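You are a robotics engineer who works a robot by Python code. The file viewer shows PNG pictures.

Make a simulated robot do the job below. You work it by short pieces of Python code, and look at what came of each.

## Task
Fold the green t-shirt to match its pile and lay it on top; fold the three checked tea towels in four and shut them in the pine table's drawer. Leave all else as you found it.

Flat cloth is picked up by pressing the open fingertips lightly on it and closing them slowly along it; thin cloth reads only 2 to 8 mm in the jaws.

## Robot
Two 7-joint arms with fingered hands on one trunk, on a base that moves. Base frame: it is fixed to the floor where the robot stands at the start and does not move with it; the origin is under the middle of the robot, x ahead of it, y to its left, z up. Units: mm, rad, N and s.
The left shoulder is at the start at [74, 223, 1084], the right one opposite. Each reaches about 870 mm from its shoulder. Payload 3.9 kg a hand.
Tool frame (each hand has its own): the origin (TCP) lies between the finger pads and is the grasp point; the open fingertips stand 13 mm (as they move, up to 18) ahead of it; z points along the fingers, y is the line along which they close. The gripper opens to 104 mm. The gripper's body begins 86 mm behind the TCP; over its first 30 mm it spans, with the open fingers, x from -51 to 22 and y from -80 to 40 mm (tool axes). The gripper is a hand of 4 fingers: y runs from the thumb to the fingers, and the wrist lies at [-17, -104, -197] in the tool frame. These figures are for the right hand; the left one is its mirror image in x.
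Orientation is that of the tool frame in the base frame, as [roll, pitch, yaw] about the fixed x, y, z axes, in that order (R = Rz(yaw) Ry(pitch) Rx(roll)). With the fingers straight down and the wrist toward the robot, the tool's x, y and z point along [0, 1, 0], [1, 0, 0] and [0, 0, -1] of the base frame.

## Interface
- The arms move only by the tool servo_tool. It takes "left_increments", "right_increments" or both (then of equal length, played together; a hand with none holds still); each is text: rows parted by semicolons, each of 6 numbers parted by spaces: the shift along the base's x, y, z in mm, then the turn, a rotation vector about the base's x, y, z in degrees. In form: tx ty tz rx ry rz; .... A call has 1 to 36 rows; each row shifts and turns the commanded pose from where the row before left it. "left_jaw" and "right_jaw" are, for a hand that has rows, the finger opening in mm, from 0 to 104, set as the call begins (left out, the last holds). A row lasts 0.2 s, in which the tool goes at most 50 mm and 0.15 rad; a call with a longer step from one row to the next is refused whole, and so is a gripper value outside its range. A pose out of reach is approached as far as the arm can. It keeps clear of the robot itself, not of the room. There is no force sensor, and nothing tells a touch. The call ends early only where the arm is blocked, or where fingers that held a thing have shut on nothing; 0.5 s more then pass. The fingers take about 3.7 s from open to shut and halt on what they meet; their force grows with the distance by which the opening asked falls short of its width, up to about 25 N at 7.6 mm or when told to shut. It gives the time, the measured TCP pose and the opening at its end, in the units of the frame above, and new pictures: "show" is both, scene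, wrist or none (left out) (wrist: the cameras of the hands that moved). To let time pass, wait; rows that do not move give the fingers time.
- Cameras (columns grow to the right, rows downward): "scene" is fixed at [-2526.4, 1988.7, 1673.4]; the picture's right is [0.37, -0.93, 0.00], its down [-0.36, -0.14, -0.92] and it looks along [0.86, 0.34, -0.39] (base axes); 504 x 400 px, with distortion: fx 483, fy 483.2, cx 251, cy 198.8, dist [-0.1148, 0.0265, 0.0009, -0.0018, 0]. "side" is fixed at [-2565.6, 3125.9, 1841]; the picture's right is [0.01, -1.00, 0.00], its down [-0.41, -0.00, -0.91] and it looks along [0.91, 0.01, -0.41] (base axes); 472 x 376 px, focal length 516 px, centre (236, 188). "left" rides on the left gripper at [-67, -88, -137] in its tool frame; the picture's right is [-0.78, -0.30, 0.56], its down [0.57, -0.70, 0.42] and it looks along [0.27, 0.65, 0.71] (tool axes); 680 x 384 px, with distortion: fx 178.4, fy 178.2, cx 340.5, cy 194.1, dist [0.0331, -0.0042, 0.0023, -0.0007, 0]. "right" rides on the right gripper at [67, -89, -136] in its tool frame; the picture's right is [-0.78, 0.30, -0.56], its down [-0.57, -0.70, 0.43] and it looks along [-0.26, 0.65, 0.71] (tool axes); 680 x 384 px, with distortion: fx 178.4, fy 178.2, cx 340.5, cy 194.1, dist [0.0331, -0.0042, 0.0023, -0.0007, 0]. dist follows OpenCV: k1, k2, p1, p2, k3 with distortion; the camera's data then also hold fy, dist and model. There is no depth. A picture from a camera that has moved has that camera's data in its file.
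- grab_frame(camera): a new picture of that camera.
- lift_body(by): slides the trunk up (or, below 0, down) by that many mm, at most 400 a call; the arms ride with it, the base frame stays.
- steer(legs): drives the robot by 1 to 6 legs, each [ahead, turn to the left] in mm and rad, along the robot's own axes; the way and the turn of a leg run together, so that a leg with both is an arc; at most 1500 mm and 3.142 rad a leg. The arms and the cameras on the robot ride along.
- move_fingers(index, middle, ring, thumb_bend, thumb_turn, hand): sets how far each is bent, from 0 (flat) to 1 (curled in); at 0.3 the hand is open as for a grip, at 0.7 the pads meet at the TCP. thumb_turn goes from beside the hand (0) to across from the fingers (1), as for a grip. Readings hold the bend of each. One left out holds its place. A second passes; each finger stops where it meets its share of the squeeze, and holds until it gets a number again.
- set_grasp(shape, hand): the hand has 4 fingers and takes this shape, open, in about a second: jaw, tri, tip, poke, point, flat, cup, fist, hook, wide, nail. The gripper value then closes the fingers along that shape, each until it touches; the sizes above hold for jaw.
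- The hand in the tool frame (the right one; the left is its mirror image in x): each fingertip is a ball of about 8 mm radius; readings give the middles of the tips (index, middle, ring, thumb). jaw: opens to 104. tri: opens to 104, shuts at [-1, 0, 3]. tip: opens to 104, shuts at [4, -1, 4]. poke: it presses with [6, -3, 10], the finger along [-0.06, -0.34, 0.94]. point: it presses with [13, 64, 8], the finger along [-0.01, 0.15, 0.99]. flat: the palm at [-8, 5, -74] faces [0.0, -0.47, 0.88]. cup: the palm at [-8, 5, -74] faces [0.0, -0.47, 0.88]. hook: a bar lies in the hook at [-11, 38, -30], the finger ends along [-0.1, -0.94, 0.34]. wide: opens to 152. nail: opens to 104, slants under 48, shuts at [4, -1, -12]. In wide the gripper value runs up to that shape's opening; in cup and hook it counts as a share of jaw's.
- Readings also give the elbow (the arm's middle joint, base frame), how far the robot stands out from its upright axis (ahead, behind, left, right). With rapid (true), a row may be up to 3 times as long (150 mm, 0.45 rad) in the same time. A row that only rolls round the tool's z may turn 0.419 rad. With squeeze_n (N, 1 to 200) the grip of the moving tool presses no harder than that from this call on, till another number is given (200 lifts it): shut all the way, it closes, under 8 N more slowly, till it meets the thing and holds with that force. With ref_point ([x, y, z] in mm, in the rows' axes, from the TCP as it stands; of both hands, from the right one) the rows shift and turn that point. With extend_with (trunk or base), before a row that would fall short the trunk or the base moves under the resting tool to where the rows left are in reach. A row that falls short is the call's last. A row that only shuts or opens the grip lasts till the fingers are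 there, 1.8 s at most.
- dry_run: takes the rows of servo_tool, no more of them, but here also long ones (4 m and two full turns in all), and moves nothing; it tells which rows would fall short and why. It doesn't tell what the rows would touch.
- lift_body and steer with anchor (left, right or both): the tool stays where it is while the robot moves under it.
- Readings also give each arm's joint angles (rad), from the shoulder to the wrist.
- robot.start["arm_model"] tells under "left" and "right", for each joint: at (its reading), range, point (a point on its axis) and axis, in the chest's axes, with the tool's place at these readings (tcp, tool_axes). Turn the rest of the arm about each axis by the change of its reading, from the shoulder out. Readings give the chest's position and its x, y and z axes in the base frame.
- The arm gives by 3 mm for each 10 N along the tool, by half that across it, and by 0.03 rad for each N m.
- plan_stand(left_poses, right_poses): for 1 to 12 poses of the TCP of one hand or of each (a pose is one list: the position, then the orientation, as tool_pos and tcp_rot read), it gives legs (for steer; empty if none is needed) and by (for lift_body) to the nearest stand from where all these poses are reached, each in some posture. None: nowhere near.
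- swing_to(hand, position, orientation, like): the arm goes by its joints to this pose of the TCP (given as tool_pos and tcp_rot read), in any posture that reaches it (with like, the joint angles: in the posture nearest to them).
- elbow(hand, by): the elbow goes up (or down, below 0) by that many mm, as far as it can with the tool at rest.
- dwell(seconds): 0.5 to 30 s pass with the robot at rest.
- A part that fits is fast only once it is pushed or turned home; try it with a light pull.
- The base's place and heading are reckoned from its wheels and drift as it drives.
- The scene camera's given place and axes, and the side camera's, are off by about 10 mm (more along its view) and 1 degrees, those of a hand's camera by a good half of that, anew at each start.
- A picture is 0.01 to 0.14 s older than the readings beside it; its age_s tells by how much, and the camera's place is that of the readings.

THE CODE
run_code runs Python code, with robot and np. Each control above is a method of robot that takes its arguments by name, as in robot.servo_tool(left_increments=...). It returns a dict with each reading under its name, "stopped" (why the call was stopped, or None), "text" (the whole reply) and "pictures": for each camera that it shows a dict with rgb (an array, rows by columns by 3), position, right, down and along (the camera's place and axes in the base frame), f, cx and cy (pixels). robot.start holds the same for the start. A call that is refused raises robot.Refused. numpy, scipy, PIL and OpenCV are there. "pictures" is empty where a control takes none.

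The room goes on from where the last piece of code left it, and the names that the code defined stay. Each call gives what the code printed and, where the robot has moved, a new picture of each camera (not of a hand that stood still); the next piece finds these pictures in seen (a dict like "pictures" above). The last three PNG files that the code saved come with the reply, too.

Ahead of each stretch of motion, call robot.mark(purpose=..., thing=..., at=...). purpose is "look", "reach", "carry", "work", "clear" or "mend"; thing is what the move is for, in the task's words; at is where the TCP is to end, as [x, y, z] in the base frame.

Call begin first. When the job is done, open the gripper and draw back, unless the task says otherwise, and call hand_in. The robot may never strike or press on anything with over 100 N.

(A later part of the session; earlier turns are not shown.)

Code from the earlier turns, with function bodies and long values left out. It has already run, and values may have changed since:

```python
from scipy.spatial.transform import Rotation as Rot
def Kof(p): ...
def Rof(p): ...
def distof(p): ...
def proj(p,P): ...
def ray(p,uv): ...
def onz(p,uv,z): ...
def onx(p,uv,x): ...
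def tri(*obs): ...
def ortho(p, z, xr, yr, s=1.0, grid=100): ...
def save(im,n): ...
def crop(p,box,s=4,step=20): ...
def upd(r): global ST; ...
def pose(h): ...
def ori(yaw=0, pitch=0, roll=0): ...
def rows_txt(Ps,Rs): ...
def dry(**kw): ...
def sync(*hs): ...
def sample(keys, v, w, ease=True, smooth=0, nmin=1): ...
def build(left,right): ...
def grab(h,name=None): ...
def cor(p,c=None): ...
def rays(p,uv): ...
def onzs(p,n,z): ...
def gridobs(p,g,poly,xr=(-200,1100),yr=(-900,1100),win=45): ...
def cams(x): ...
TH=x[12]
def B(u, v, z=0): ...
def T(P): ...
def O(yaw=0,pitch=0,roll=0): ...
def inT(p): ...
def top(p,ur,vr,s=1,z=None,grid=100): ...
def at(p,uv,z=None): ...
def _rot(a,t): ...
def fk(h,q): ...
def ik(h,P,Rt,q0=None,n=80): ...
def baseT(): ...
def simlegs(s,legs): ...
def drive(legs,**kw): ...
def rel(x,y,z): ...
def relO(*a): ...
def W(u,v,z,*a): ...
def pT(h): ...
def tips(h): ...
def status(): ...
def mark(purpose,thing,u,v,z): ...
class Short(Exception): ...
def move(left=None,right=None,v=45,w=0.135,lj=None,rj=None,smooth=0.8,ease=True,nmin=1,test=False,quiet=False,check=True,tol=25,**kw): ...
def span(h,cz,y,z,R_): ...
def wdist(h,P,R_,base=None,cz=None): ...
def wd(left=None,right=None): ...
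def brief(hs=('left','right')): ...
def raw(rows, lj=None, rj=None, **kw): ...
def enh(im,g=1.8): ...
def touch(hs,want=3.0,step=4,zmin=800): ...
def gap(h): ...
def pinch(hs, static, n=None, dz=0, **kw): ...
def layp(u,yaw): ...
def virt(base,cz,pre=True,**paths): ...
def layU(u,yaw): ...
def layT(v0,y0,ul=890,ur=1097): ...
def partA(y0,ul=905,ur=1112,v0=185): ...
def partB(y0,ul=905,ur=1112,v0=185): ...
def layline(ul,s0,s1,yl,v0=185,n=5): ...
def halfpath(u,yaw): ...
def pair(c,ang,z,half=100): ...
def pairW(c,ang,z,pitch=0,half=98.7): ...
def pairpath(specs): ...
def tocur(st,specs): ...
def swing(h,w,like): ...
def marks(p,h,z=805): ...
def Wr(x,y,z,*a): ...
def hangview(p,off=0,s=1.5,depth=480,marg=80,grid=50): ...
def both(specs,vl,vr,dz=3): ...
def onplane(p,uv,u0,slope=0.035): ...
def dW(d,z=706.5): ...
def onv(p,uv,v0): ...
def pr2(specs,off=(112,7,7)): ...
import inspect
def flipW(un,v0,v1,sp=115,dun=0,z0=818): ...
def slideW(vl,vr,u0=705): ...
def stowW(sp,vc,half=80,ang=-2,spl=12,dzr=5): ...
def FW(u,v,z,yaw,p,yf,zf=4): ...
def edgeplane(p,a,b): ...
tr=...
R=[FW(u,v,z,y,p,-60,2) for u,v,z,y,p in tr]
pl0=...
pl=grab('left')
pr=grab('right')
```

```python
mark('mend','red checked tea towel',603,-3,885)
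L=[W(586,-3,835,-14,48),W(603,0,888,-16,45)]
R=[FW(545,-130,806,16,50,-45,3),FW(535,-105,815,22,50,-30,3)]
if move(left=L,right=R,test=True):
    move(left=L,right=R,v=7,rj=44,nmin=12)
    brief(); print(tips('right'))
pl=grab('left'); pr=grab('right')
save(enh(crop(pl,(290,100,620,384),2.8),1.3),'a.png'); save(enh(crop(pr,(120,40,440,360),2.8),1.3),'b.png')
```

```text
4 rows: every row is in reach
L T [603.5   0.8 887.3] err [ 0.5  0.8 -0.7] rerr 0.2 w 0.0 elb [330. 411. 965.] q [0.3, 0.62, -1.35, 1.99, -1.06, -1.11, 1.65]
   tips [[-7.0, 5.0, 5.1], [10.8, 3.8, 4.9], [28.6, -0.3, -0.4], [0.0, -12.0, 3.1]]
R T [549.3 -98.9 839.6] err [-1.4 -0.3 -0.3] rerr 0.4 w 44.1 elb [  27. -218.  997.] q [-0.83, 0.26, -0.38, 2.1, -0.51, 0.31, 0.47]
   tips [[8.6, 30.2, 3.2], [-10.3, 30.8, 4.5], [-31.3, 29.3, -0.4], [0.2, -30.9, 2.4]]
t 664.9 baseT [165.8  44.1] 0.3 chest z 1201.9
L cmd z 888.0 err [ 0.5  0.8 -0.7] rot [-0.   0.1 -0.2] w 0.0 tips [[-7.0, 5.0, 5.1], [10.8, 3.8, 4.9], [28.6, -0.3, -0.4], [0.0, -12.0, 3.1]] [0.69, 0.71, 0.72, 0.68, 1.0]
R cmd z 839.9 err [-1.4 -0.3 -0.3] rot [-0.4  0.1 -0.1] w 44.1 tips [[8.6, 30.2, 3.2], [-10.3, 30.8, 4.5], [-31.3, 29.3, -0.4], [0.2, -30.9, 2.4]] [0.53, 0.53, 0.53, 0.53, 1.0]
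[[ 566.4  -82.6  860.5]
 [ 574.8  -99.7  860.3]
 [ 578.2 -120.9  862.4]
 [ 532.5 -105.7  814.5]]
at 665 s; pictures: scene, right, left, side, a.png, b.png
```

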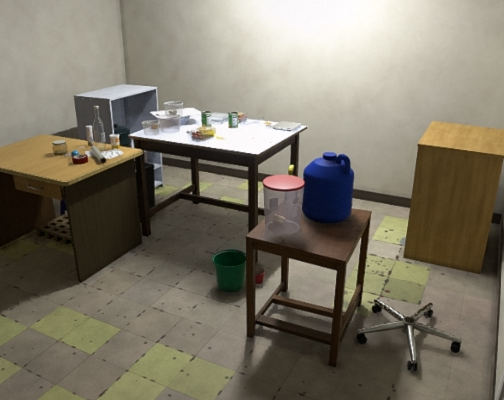

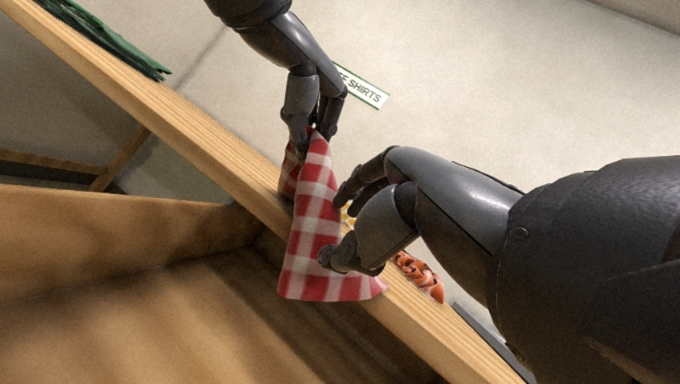

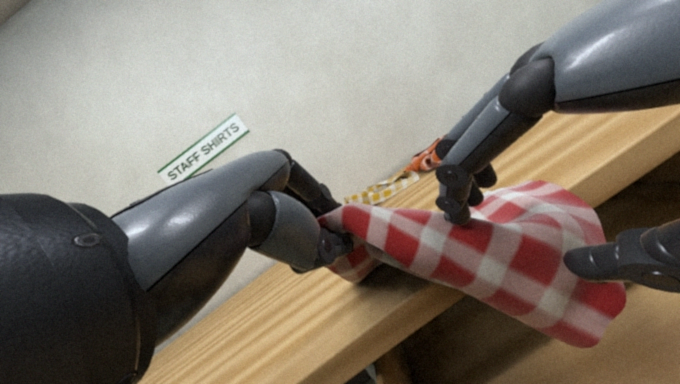

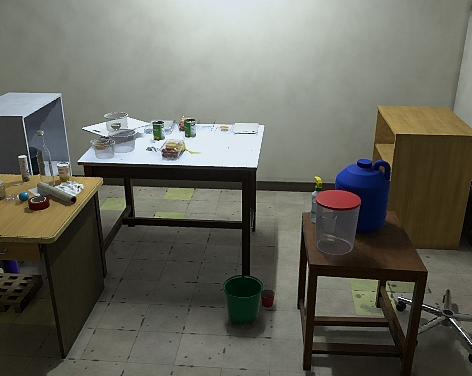

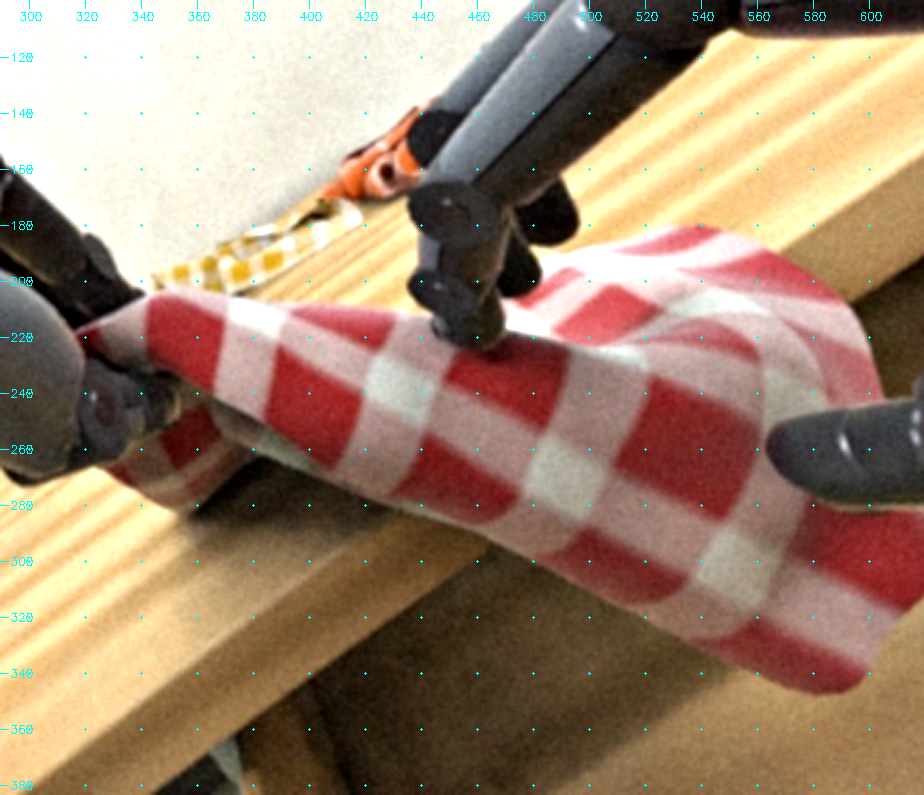

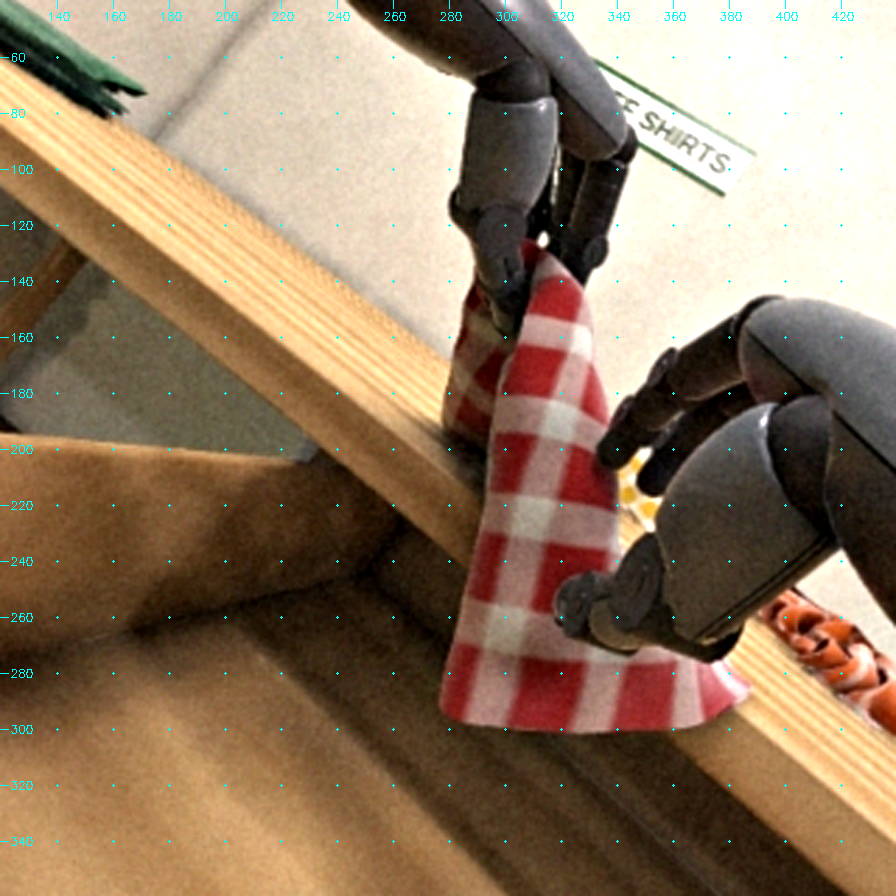

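```python
for nm,a,b in [('corner',(590,346),(280,296)),('s5',(546,328),(284,263)),('s4',(488,298),(291,220)),('s3',(421,273),(296,183)),('s2',(376,246),(303,157)),('w5',(552,302),(300,265)),('w4',(491,273),(308,222)),('w3',(432,239),(316,188)),('2ndfold low',(358,281),(280,190))]:
    print(nm,tri((inT(pl),a),(inT(pr),b)))
save(enh(crop(pl,(480,150,680,384),4),1.3),'a.png')
```

```text
corner (array([544.6, -89.2, 756.1]), array([1.6, 1.6]))
s5 (array([544.9, -74.4, 780.7]), array([1.5, 1.5]))
s4 (array([544.1, -56.4, 816.4]), array([0.7, 0.7]))
s3 (array([553.6, -34.7, 846.6]), array([1.2, 1.2]))
s2 (array([562.8, -21.2, 874. ]), array([0.2, 0.2]))
w5 (array([547.2, -87.8, 787.6]), array([1., 1.]))
w4 (array([549.2, -69.4, 823.1]), array([1.3, 1.3]))
w3 (array([559.9, -54.4, 855.2]), array([0.3, 0.3]))
2ndfold low (array([659.6,  20.9, 815. ]), array([3.3, 3.3]))
at 665 s; pictures: a.png
```

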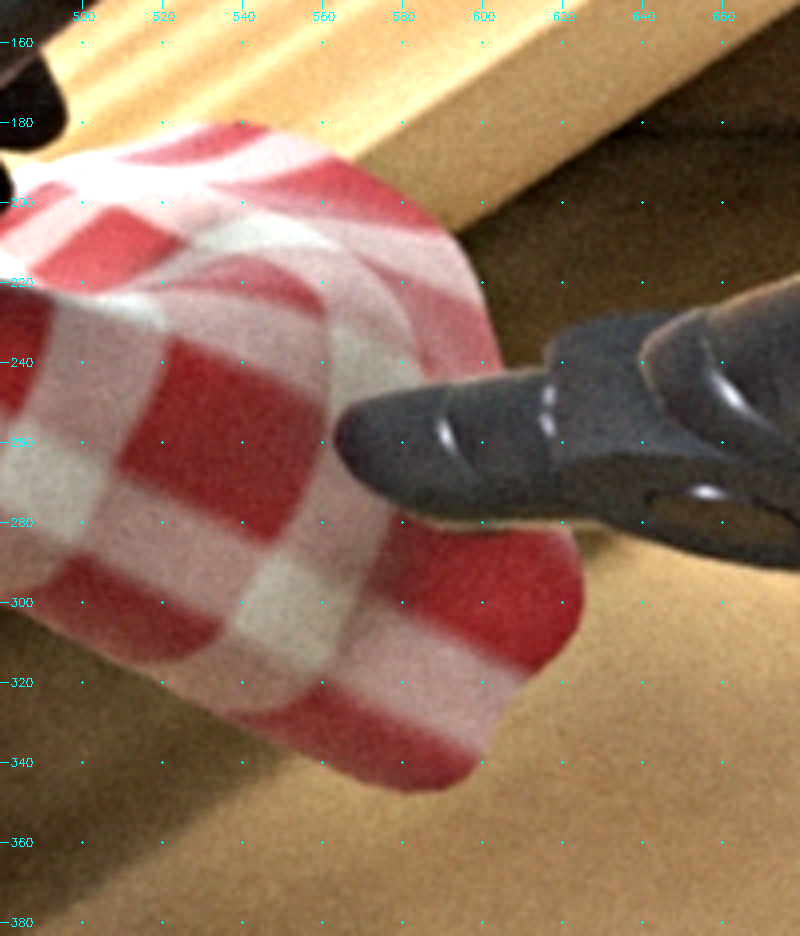

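```python
for uv in [(540,180),(510,188),(565,190),(480,200),(500,197),(530,197),(560,203),(593,213)]:
    print(uv,at(pl,uv,z=808),at(pl,uv,z=818))
print('right cam',[ (uv,at(pr,uv,z=808)) for uv in [(388,285),(378,275)]])
print(tri((inT(pl),(541,180)),(inT(pr),(388,285))))
save(top(pl,(540,800),(-260,100),2.5,z=812),'a.png')
```

```text
(540, 180) [ 613.  -188.8  808. ] [ 598.1 -174.4  818. ]
(510, 188) [ 631.5 -175.6  808. ] [ 615.1 -162.3  818. ]
(565, 190) [ 584.7 -173.1  808. ] [ 572.2 -160.1  818. ]
(480, 200) [ 647.6 -151.9  808. ] [ 629.8 -140.7  818. ]
(500, 197) [ 629.2 -159.4  808. ] [ 612.9 -147.6  818. ]
(530, 197) [ 602.1 -161.9  808. ] [ 588.2 -149.8  818. ]
(560, 203) [ 577.2 -156.3  808. ] [ 565.4 -144.7  818. ]
(593, 213) [ 555.4 -148.5  808. ] [ 545.5 -137.6  818. ]
right cam [((388, 285), array([ 621.9, -189.8,  808. ])), ((378, 275), array([ 633.9, -176.5,  808. ]))]
(array([ 608.1, -184.8,  810.7]), array([0., 0.]))
at 665 s; pictures: a.png
```

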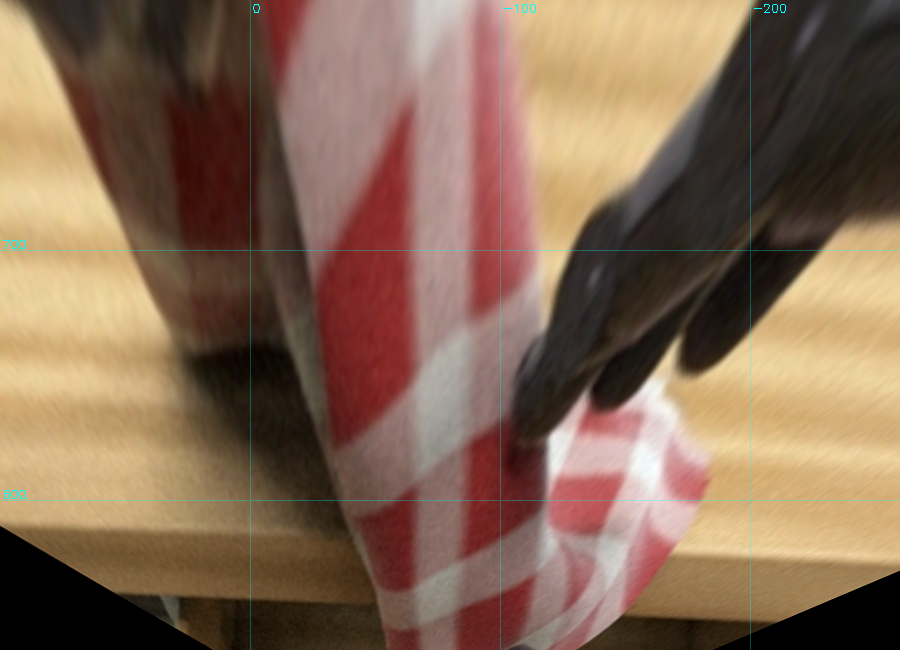

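```python
mark('mend','red checked tea towel',627,-141,820)
R=[W(545,-130,872,20,38),W(595,-150,875,15,15),W(624,-143,850,10,3),W(624,-141,832,10,3)]
if move(right=R,test=True):
    move(right=R,v=18,rj=14)
pl=grab('left'); pr=grab('right')
save(top(pr,(520,800),(-280,80),2.5,z=810),'a.png'); save(crop(marks(pr,'right',808),(230,150,410,330),5),'b.png')
```

```text
9 rows: every row is in reach
L T [604.1   0.9 887. ] err [ 1.1  0.9 -1. ] rerr 0.2 w 0.0 elb [330. 411. 965.] q [0.3, 0.62, -1.35, 1.99, -1.06, -1.11, 1.65]
   tips [[-7.0, 5.0, 5.1], [10.8, 3.8, 4.9], [28.6, -0.3, -0.4], [0.0, -12.0, 3.1]]
R T [ 622.9 -141.   831. ] err [-1.1 -0.  -1. ] rerr 0.4 w 14.8 elb [ 242. -395. 1011.] q [-0.08, 0.92, -0.6, 2.3, 0.16, -1.08, 0.83]
   tips [[7.7, 15.1, 3.4], [-10.6, 15.0, 3.8], [-31.4, 13.7, -0.6], [0.1, -14.9, 2.6]]
t 667.6 baseT [165.8  44.1] 0.3 chest z 1201.9
at 668 s; pictures: scene, right, side, a.png, b.png
```

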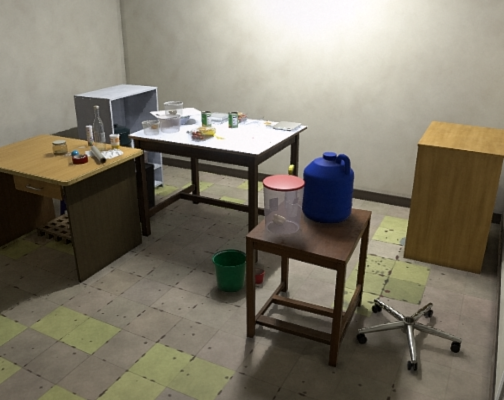

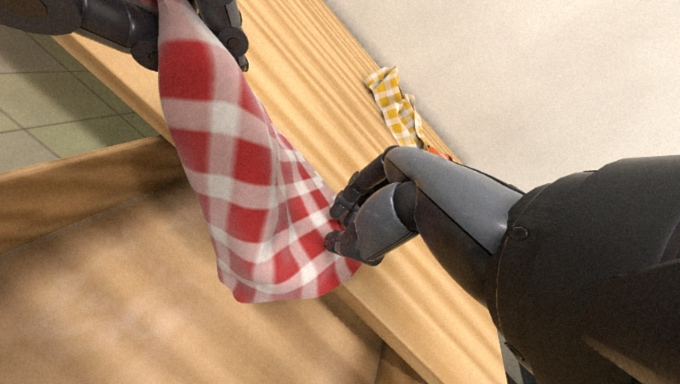

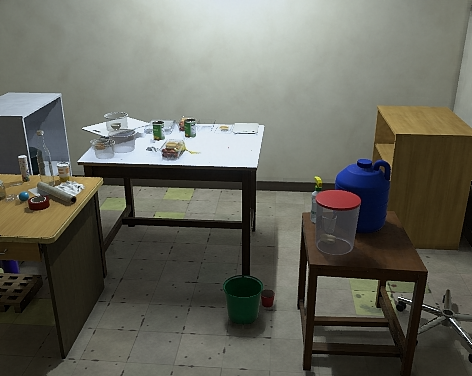

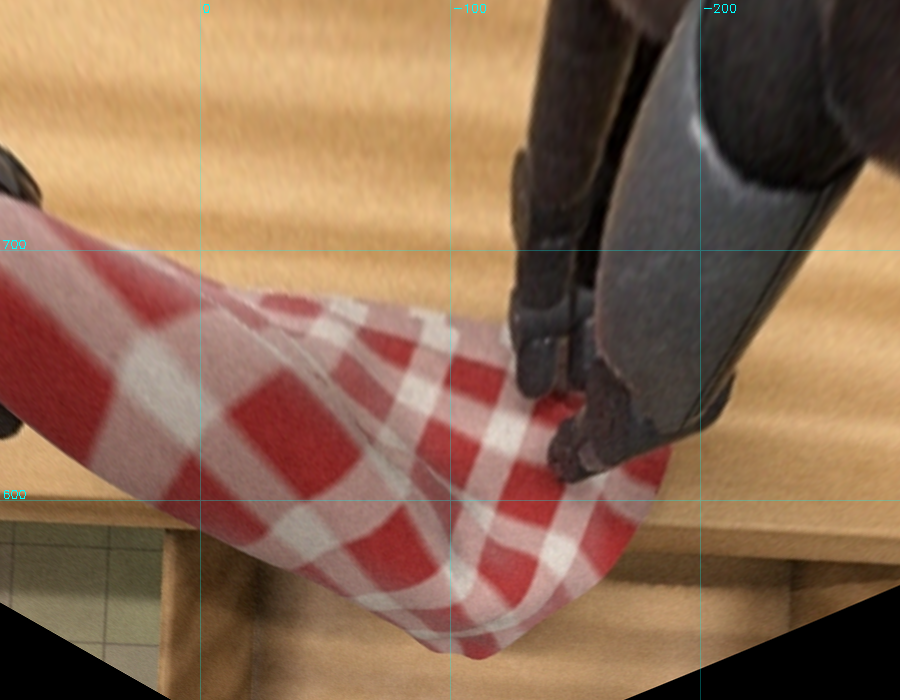

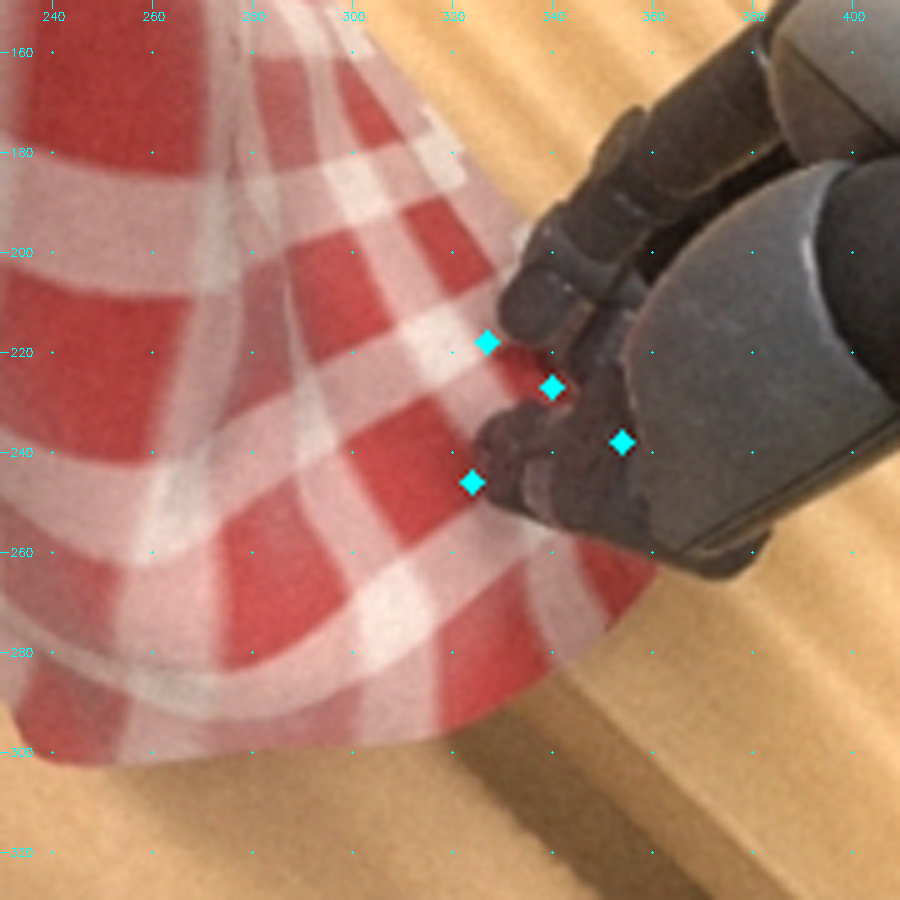

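```python
move(right=[W(625,-140,826,10,3)],v=8)
r=touch(['right'],want=2.5)
mark('mend','red checked tea towel',716,-150,819)
n=8
prof=np.array([.5,1,1.2,1.3,1.3,1.2,1,.5]); prof/=prof.sum()
raw({'right':[(92*f,-10*f,0) for f in prof],'left':[(32*f,0,-12*f) for f in prof]})
brief(); print(pT('left'),pT('right'))
pl=grab('left'); pr=grab('right')
save(top(pr,(520,820),(-280,80),2.5,z=810),'a.png'); save(enh(crop(pl,(290,100,620,384),2.8),1.2),'b.png')
```

```text
L T [604.    0.8 887. ] err [ 1.   0.8 -1. ] rerr 0.2 w 0.0 elb [330. 411. 965.] q [0.3, 0.62, -1.35, 1.99, -1.06, -1.11, 1.65]
   tips [[-7.0, 5.0, 5.1], [10.8, 3.8, 4.9], [28.6, -0.3, -0.4], [0.0, -12.0, 3.1]]
R T [ 624.2 -139.7  825.5] err [-0.8  0.3 -0.5] rerr 0.4 w 14.8 elb [ 242. -392. 1009.] q [-0.08, 0.9, -0.61, 2.28, 0.15, -1.07, 0.83]
   tips [[7.7, 15.1, 3.4], [-10.6, 15.0, 3.8], [-31.4, 13.7, -0.6], [0.1, -14.9, 2.6]]
t 668.2 baseT [165.8  44.1] 0.3 chest z 1201.9
R cmd z 818.0 err [-1.1  0.9  2.6] rot [-0.1  0.1  0.3] w 12.8 tips [[7.7, 15.1, 3.4], [-10.6, 15.0, 3.8], [-31.4, 13.7, -0.6], [0.1, -14.9, 2.6]] [0.65, 0.64, 0.64, 0.66, 1.0]
L cmd z 876.0 err [ 0.5  0.8 -0.8] rot [-0.1  0.1 -0.1] w 0.0 tips [[-7.0, 5.0, 5.1], [10.8, 3.8, 4.9], [28.6, -0.3, -0.4], [0.0, -12.0, 3.1]] [0.69, 0.71, 0.72, 0.68, 1.0]
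R cmd z 818.0 err [-1.8  0.7  3.1] rot [-0.1  0.1  0.5] w 14.8 tips [[7.7, 15.1, 3.4], [-10.6, 15.0, 3.8], [-31.4, 13.7, -0.6], [0.1, -14.9, 2.6]] [0.65, 0.64, 0.64, 0.64, 1.0]
[635.5   0.8 875.2] [ 715.2 -149.3  821.1]
at 671 s; pictures: scene, right, left, side, a.png, b.png
```

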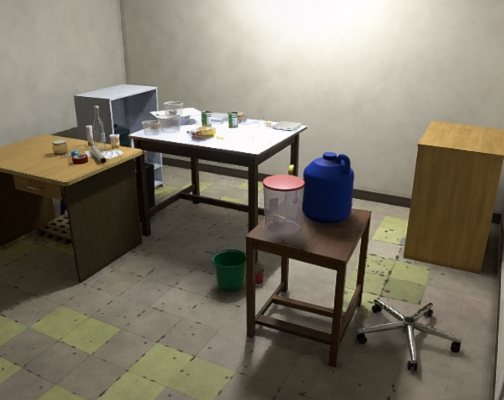

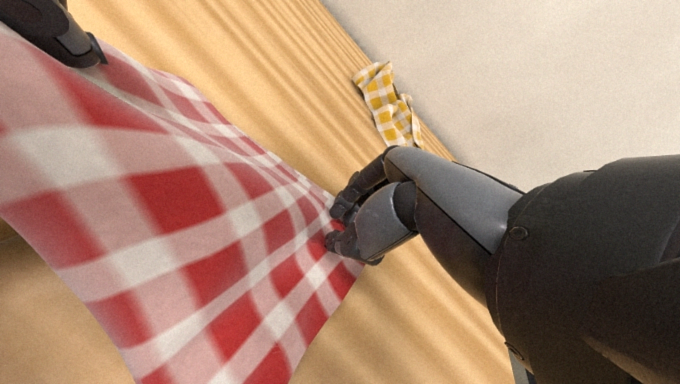

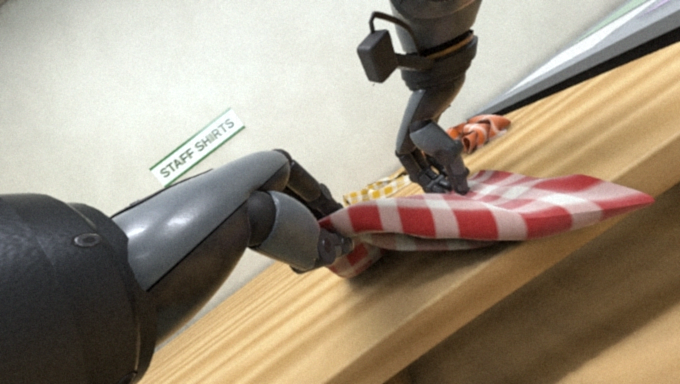

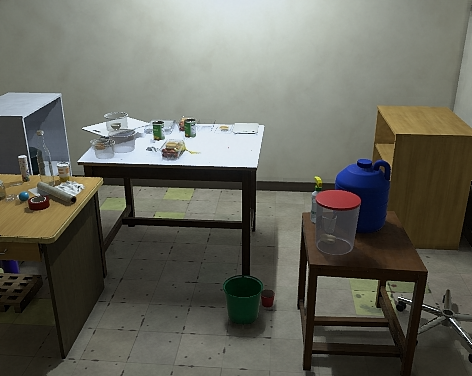

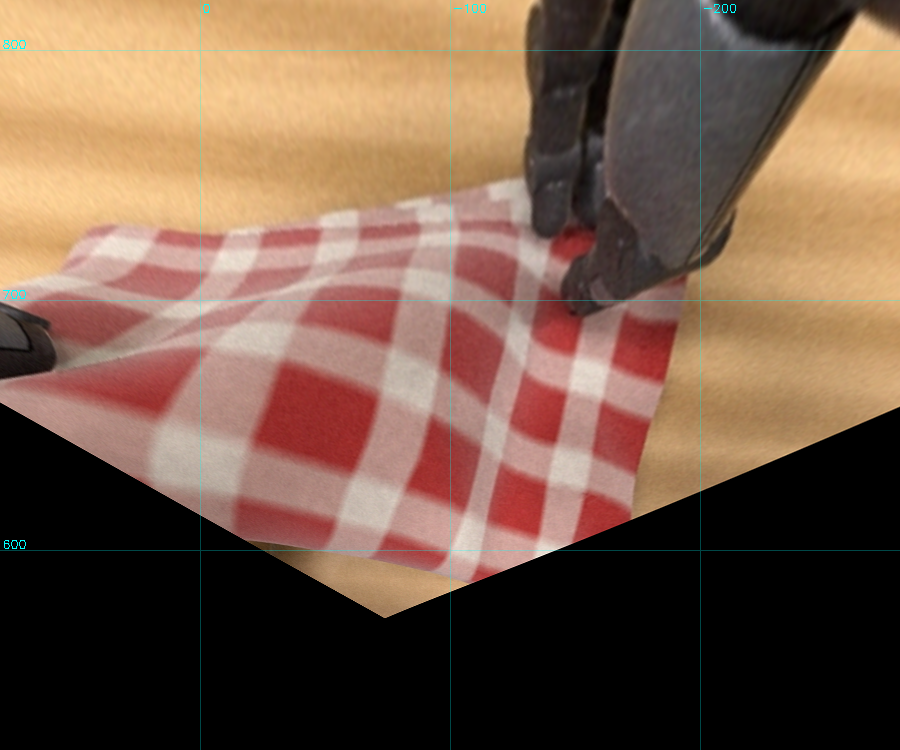

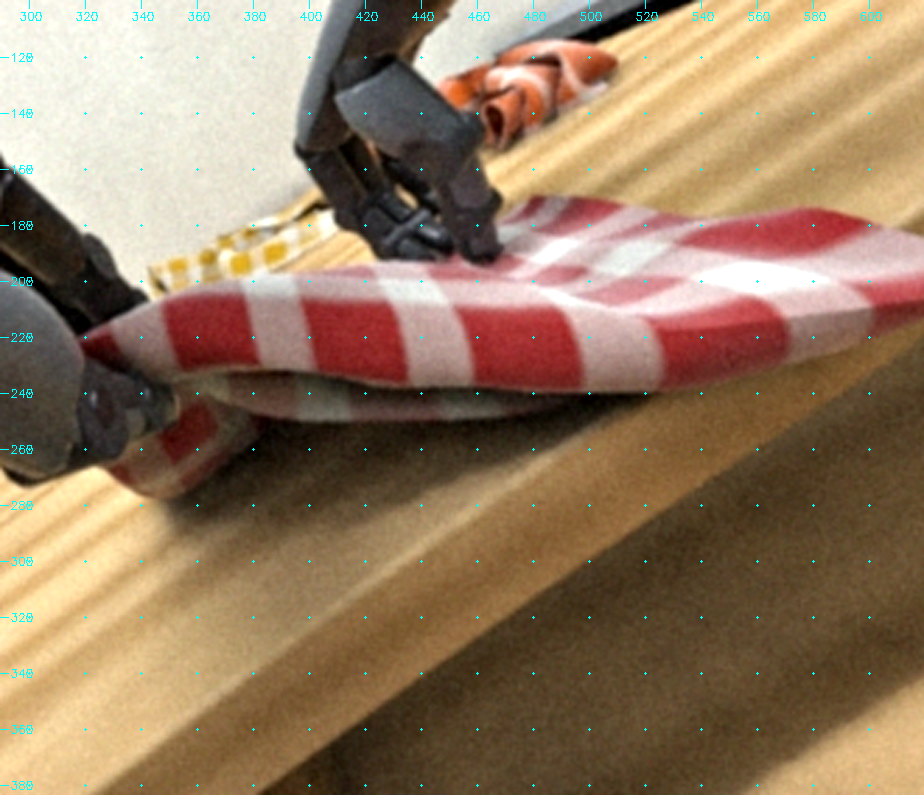

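```python
mark('mend','red checked tea towel',565,-85,842)
R=[W(714,-150,845,10,5),W(660,-150,885,14,20),W(575,-130,885,20,40),FW(535,-95,822,24,50,-30,3)]
if move(right=R,test=True):
    move(right=R,v=[15,30,28,18],rj=44)
pl=grab('left'); pr=grab('right')
save(enh(crop(pl,(290,120,680,384),2.3),1.3),'a.png'); save(enh(crop(pr,(200,60,440,330),3.4),1.3),'b.png')
```

```text
9 rows: every row is in reach
L T [635.9   0.4 874.7] err [ 0.9  0.4 -1.3] rerr 0.2 w 0.0 elb [341. 405. 966.] q [0.34, 0.6, -1.31, 1.9, -1.04, -1.05, 1.7]
   tips [[-7.0, 5.0, 5.1], [10.8, 3.8, 4.9], [28.6, -0.3, -0.4], [0.0, -12.0, 3.1]]
R T [549.5 -87.7 846.6] err [-1.   0.4 -0.3] rerr 0.2 w 44.9 elb [  31. -226.  997.] q [-0.82, 0.29, -0.39, 2.12, -0.54, 0.3, 0.51]
   tips [[9.6, 30.4, 3.5], [-11.2, 30.3, 3.5], [-31.5, 30.2, 1.1], [-0.1, -31.6, 3.1]]
t 674.6 baseT [165.7  44.1] 0.3 chest z 1201.8
at 675 s; pictures: scene, right, side, a.png, b.png
```

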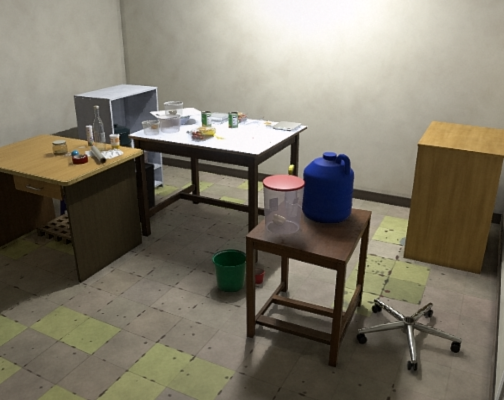

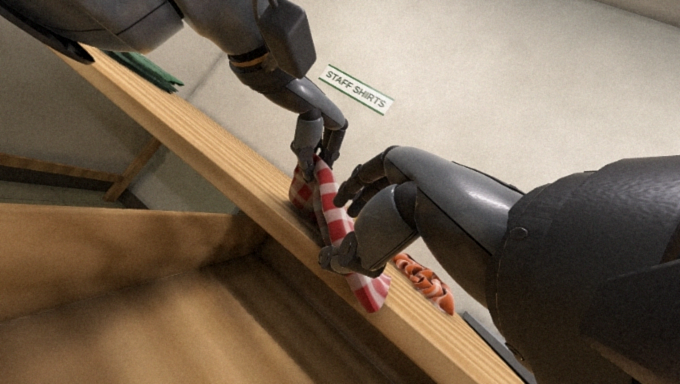

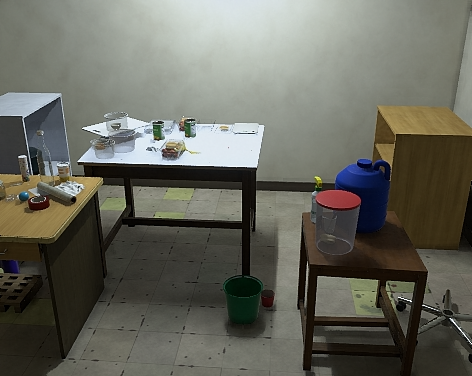

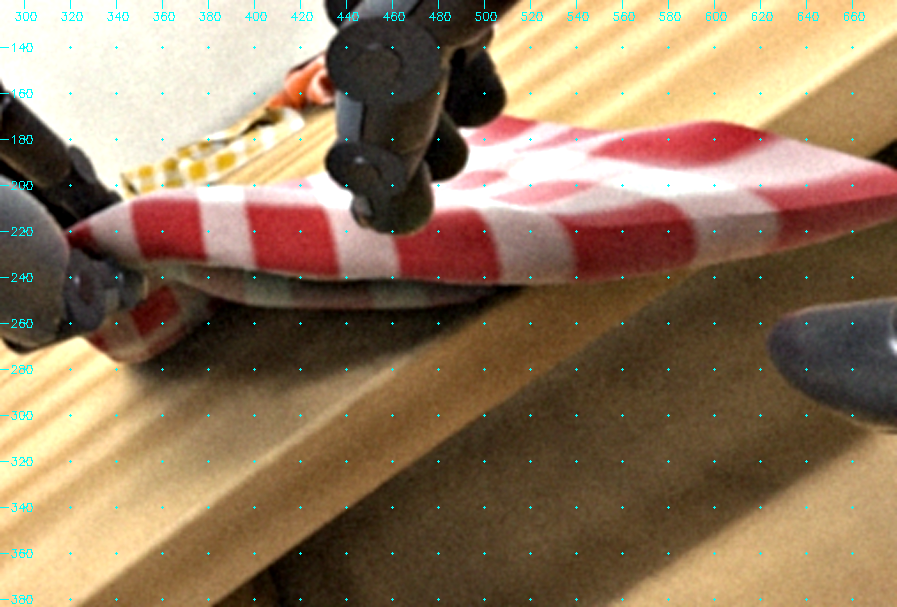

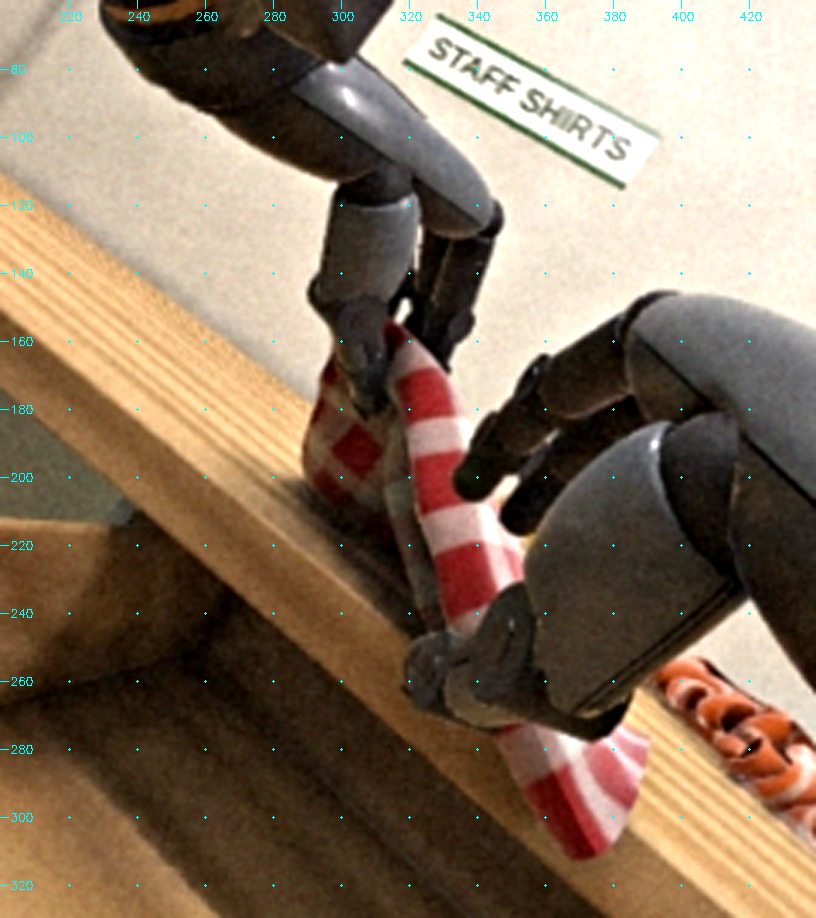

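```python
for nm,a,b in [('low s2',(409,250),(313,205)),('low s3',(462,252),(321,233)),('up s2',(390,233),(319,189)),('up s3',(450,239),(325,215)),('up s4',(523,242),(333,248)),('up s5',(610,231),(351,286))]:
    print(nm,tri((inT(pl),a),(inT(pr),b)))
for uv in [(409,252),(462,254),(500,249),(515,245)]: print(uv,onplane(pl,uv,605),onplane(pl,uv,625),at(pl,uv,z=805))
```

```text
low s2 (array([602.8, -39.3, 841. ]), array([0.6, 0.6]))
low s3 (array([598.7, -69. , 819.2]), array([1.1, 1.1]))
up s2 (array([596.7, -34.9, 862.3]), array([0.6, 0.6]))
up s3 (array([583.9, -62.4, 841.5]), array([1.1, 1.1]))
up s4 (array([575.2, -92.4, 819.3]), array([0.6, 0.6]))
up s5 (array([ 567.8, -129. ,  802.3]), array([0.5, 0.5]))
(409, 252) [604. -38. 839.] [624. -41. 828.] [664.8 -45.7 805. ]
(462, 254) [603. -69. 814.] [622. -76. 799.] [614.9 -73.3 805. ]
(500, 249) [602. -93. 801.] [ 621. -104.  784.] [596.8 -90.7 805. ]
(515, 245) [ 601. -104.  797.] [ 621. -116.  779.] [592.2 -98.  805. ]
at 675 s; pictures: none, as the robot has not moved
```

```python
w=W(600,-60,830,24,50); print(type(w),[type(x) for x in w],w)
eu=B(1,0,0)-B(0,0,0); print(eu)
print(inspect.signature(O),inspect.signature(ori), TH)
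```

```text
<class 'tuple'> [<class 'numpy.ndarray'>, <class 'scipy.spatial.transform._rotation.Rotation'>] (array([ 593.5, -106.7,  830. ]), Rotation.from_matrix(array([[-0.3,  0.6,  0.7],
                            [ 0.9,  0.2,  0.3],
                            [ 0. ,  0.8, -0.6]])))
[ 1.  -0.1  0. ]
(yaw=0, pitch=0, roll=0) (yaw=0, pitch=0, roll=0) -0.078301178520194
at 675 s; pictures: none, as the robot has not moved
```

```python
def TW(u,v,z,yaw,p,tilt,tip):
    Rw=Rot.from_rotvec(np.array(eu)*np.radians(tilt))*W(0,0,0,yaw,p)[1]
    return (B(u,v,z)-Rw.apply(np.array(tip,float)),Rw)
th=(0,-38,3)
L=[W(628,10,900,-18,45)]; R=[TW(572,-72,815,24,50,22,th)]
if move(left=L,right=R,test=True):
    move(left=L,right=R,v=10,rj=58)
    print(tips('right'))
pl=grab('left'); pr=grab('right')
save(enh(crop(pl,(290,120,680,384),2.3),1.3),'a.png'); save(enh(crop(pr,(200,60,440,330),3.4),1.3),'b.png')
```

```text
5 rows: every row is in reach
L T [628.3  11.8 899.2] err [ 0.3  1.8 -0.8] rerr 0.3 w 0.0 elb [342. 424. 978.] q [0.35, 0.68, -1.31, 2.01, -0.99, -1.04, 1.66]
   tips [[-7.0, 5.0, 5.1], [10.8, 3.8, 4.9], [28.6, -0.3, -0.4], [0.0, -12.0, 3.1]]
R T [590.9 -75.2 847.2] err [-1.3  0.1  0.1] rerr 0.2 w 57.1 elb [  73. -217.  962.] q [-0.65, 0.22, -0.38, 1.94, -0.36, 0.44, 0.7]
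   tips [[9.5, 36.7, 4.0], [-11.7, 37.1, 3.7], [-33.1, 35.8, 0.1], [-0.2, -38.4, 3.3]]
t 676.2 baseT [165.8  44.1] 0.3 chest z 1201.4
[[ 611.3  -66.6  878.2]
 [ 620.   -84.7  871.5]
 [ 625.5 -104.7  864.8]
 [ 570.8  -72.   814.5]]
at 676 s; pictures: scene, right, left, side, a.png, b.png
```

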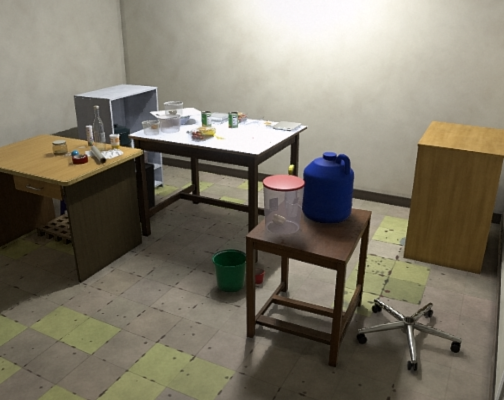

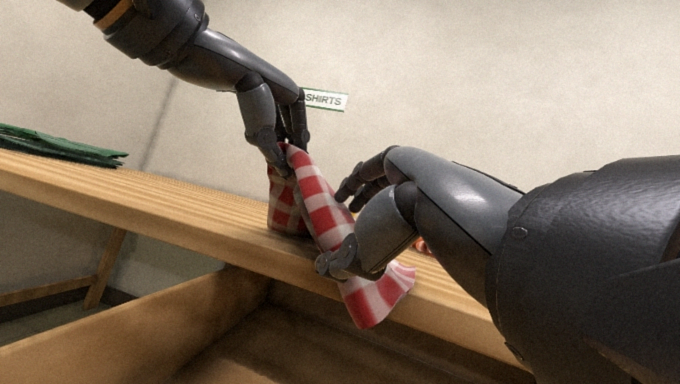

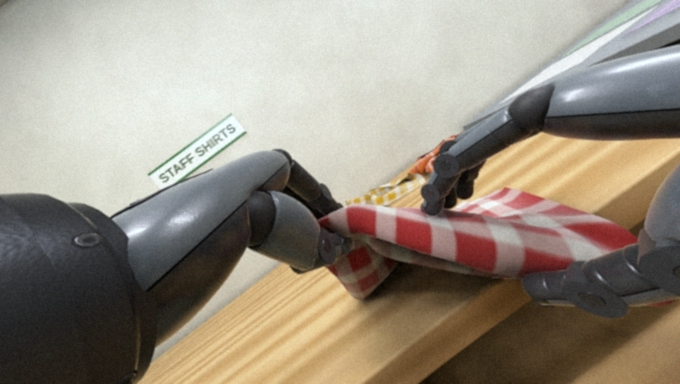

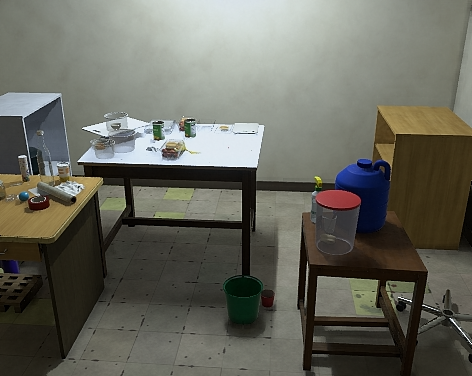

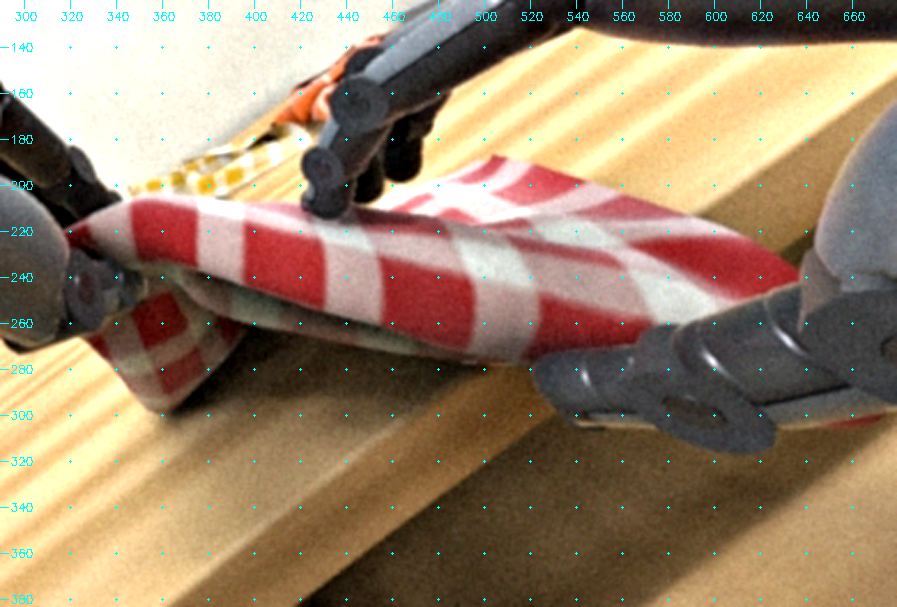

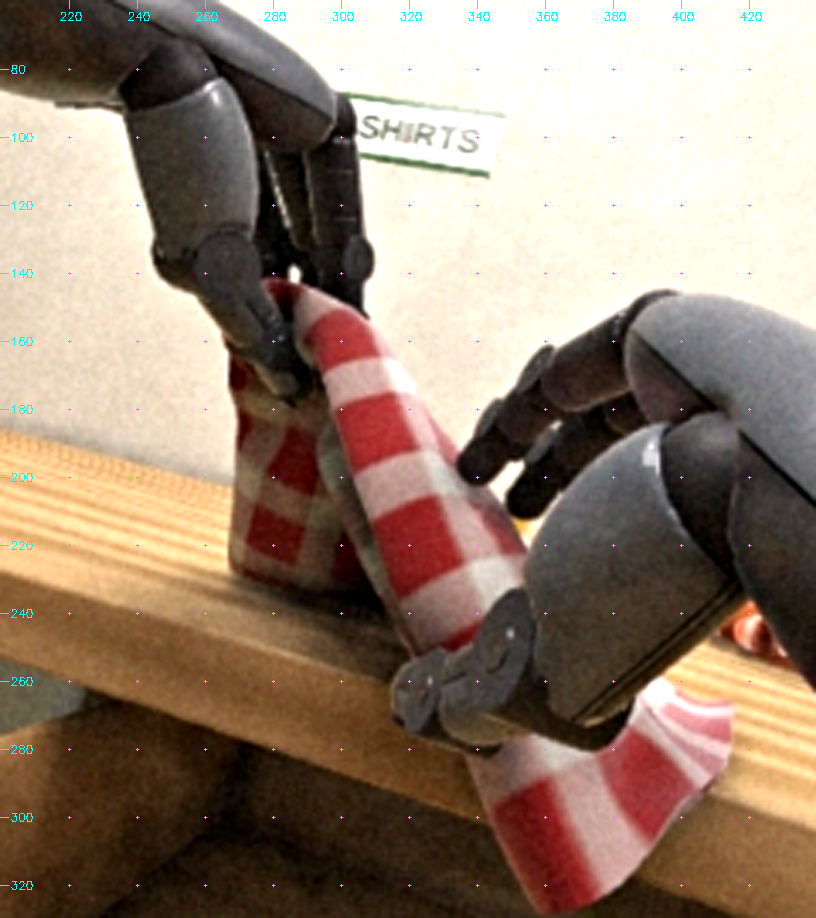

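```python
for nm,a,b in [('low s2',(408,259),(294,196)),('low s3',(458,270),(307,226)),('up s4',(505,277),(318,243)),('up corner',(668,303),(360,327))]:
    print(nm,tri((inT(pl),a),(inT(pr),b)))
R=[TW(570,-52,813,26,50,30,th),TW(590,-42,814,26,50,34,th),TW(618,-38,814,26,50,34,th)]
print(move(right=R,test=True))
```

```text
low s2 (array([588.9, -22. , 863.9]), array([0.8, 0.8]))
low s3 (array([583.4, -44.3, 839.5]), array([0.6, 0.6]))
up s4 (array([569.6, -60.7, 829.7]), array([0.9, 0.9]))
up corner (array([ 546.7, -106.3,  791.1]), array([0.2, 0.2]))
4 rows: every row is in reach
True
at 677 s; pictures: scene, side
```

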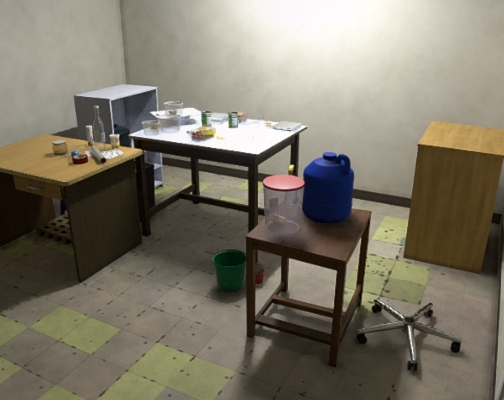

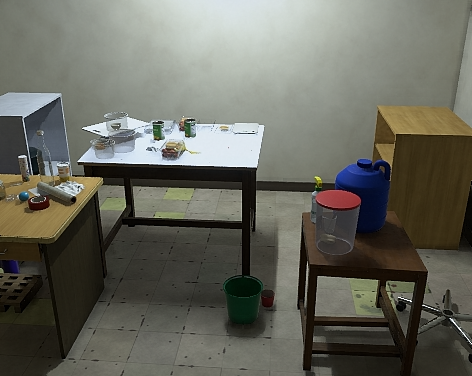

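```python
R=[TW(570,-52,812,26,50,30,th),TW(588,-43,814,26,50,32,th),TW(614,-42,814,26,50,32,th)]
move(right=R,v=9); print(tips('right')); brief()
pl=grab('left'); pr=grab('right')
save(enh(crop(pl,(290,120,680,384),2.3),1.3),'a.png'); save(enh(crop(pr,(200,100,440,370),3.4),1.3),'b.png')
```

```text
L T [626.2  10.3 900.4] err [-1.8  0.3  0.4] rerr 0.2 w 0.0 elb [342. 423. 977.] q [0.35, 0.67, -1.31, 2.01, -0.99, -1.04, 1.65]
   tips [[-7.0, 5.0, 5.1], [10.8, 3.8, 4.9], [28.6, -0.3, -0.4], [0.0, -12.0, 3.1]]
R T [625.4 -52.2 845.8] err [-8.5 -2.   0.3] rerr 1.4 w 60.6 elb [ 114. -214.  939.] q [-0.5, 0.2, -0.4, 1.81, -0.26, 0.47, 0.78]
   tips [[10.0, 32.6, 4.3], [-11.3, 35.0, 4.2], [-32.3, 32.1, 0.2], [3.3, -45.6, 3.4]]
t 678.9 baseT [165.6  44.1] 0.3 chest z 1201.3
[[643.4 -47.1 874.6]
 [654.1 -63.7 866.3]
 [658.8 -81.7 855.4]
 [599.  -40.4 810.2]]
L cmd z 900.0 err [-1.8  0.3  0.4] rot [-0.  -0.1  0.2] w 0.0 tips [[-7.0, 5.0, 5.1], [10.8, 3.8, 4.9], [28.6, -0.3, -0.4], [0.0, -12.0, 3.1]] [0.69, 0.71, 0.72, 0.68, 1.0]
R cmd z 845.5 err [-8.5 -2.   0.3] rot [-0.   1.2  0.7] w 60.6 tips [[10.0, 32.6, 4.3], [-11.3, 35.0, 4.2], [-32.3, 32.1, 0.2], [3.3, -45.6, 3.4]] [0.5, 0.49, 0.51, 0.44, 0.96]
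at 679 s; pictures: scene, right, side, a.png, b.png
```

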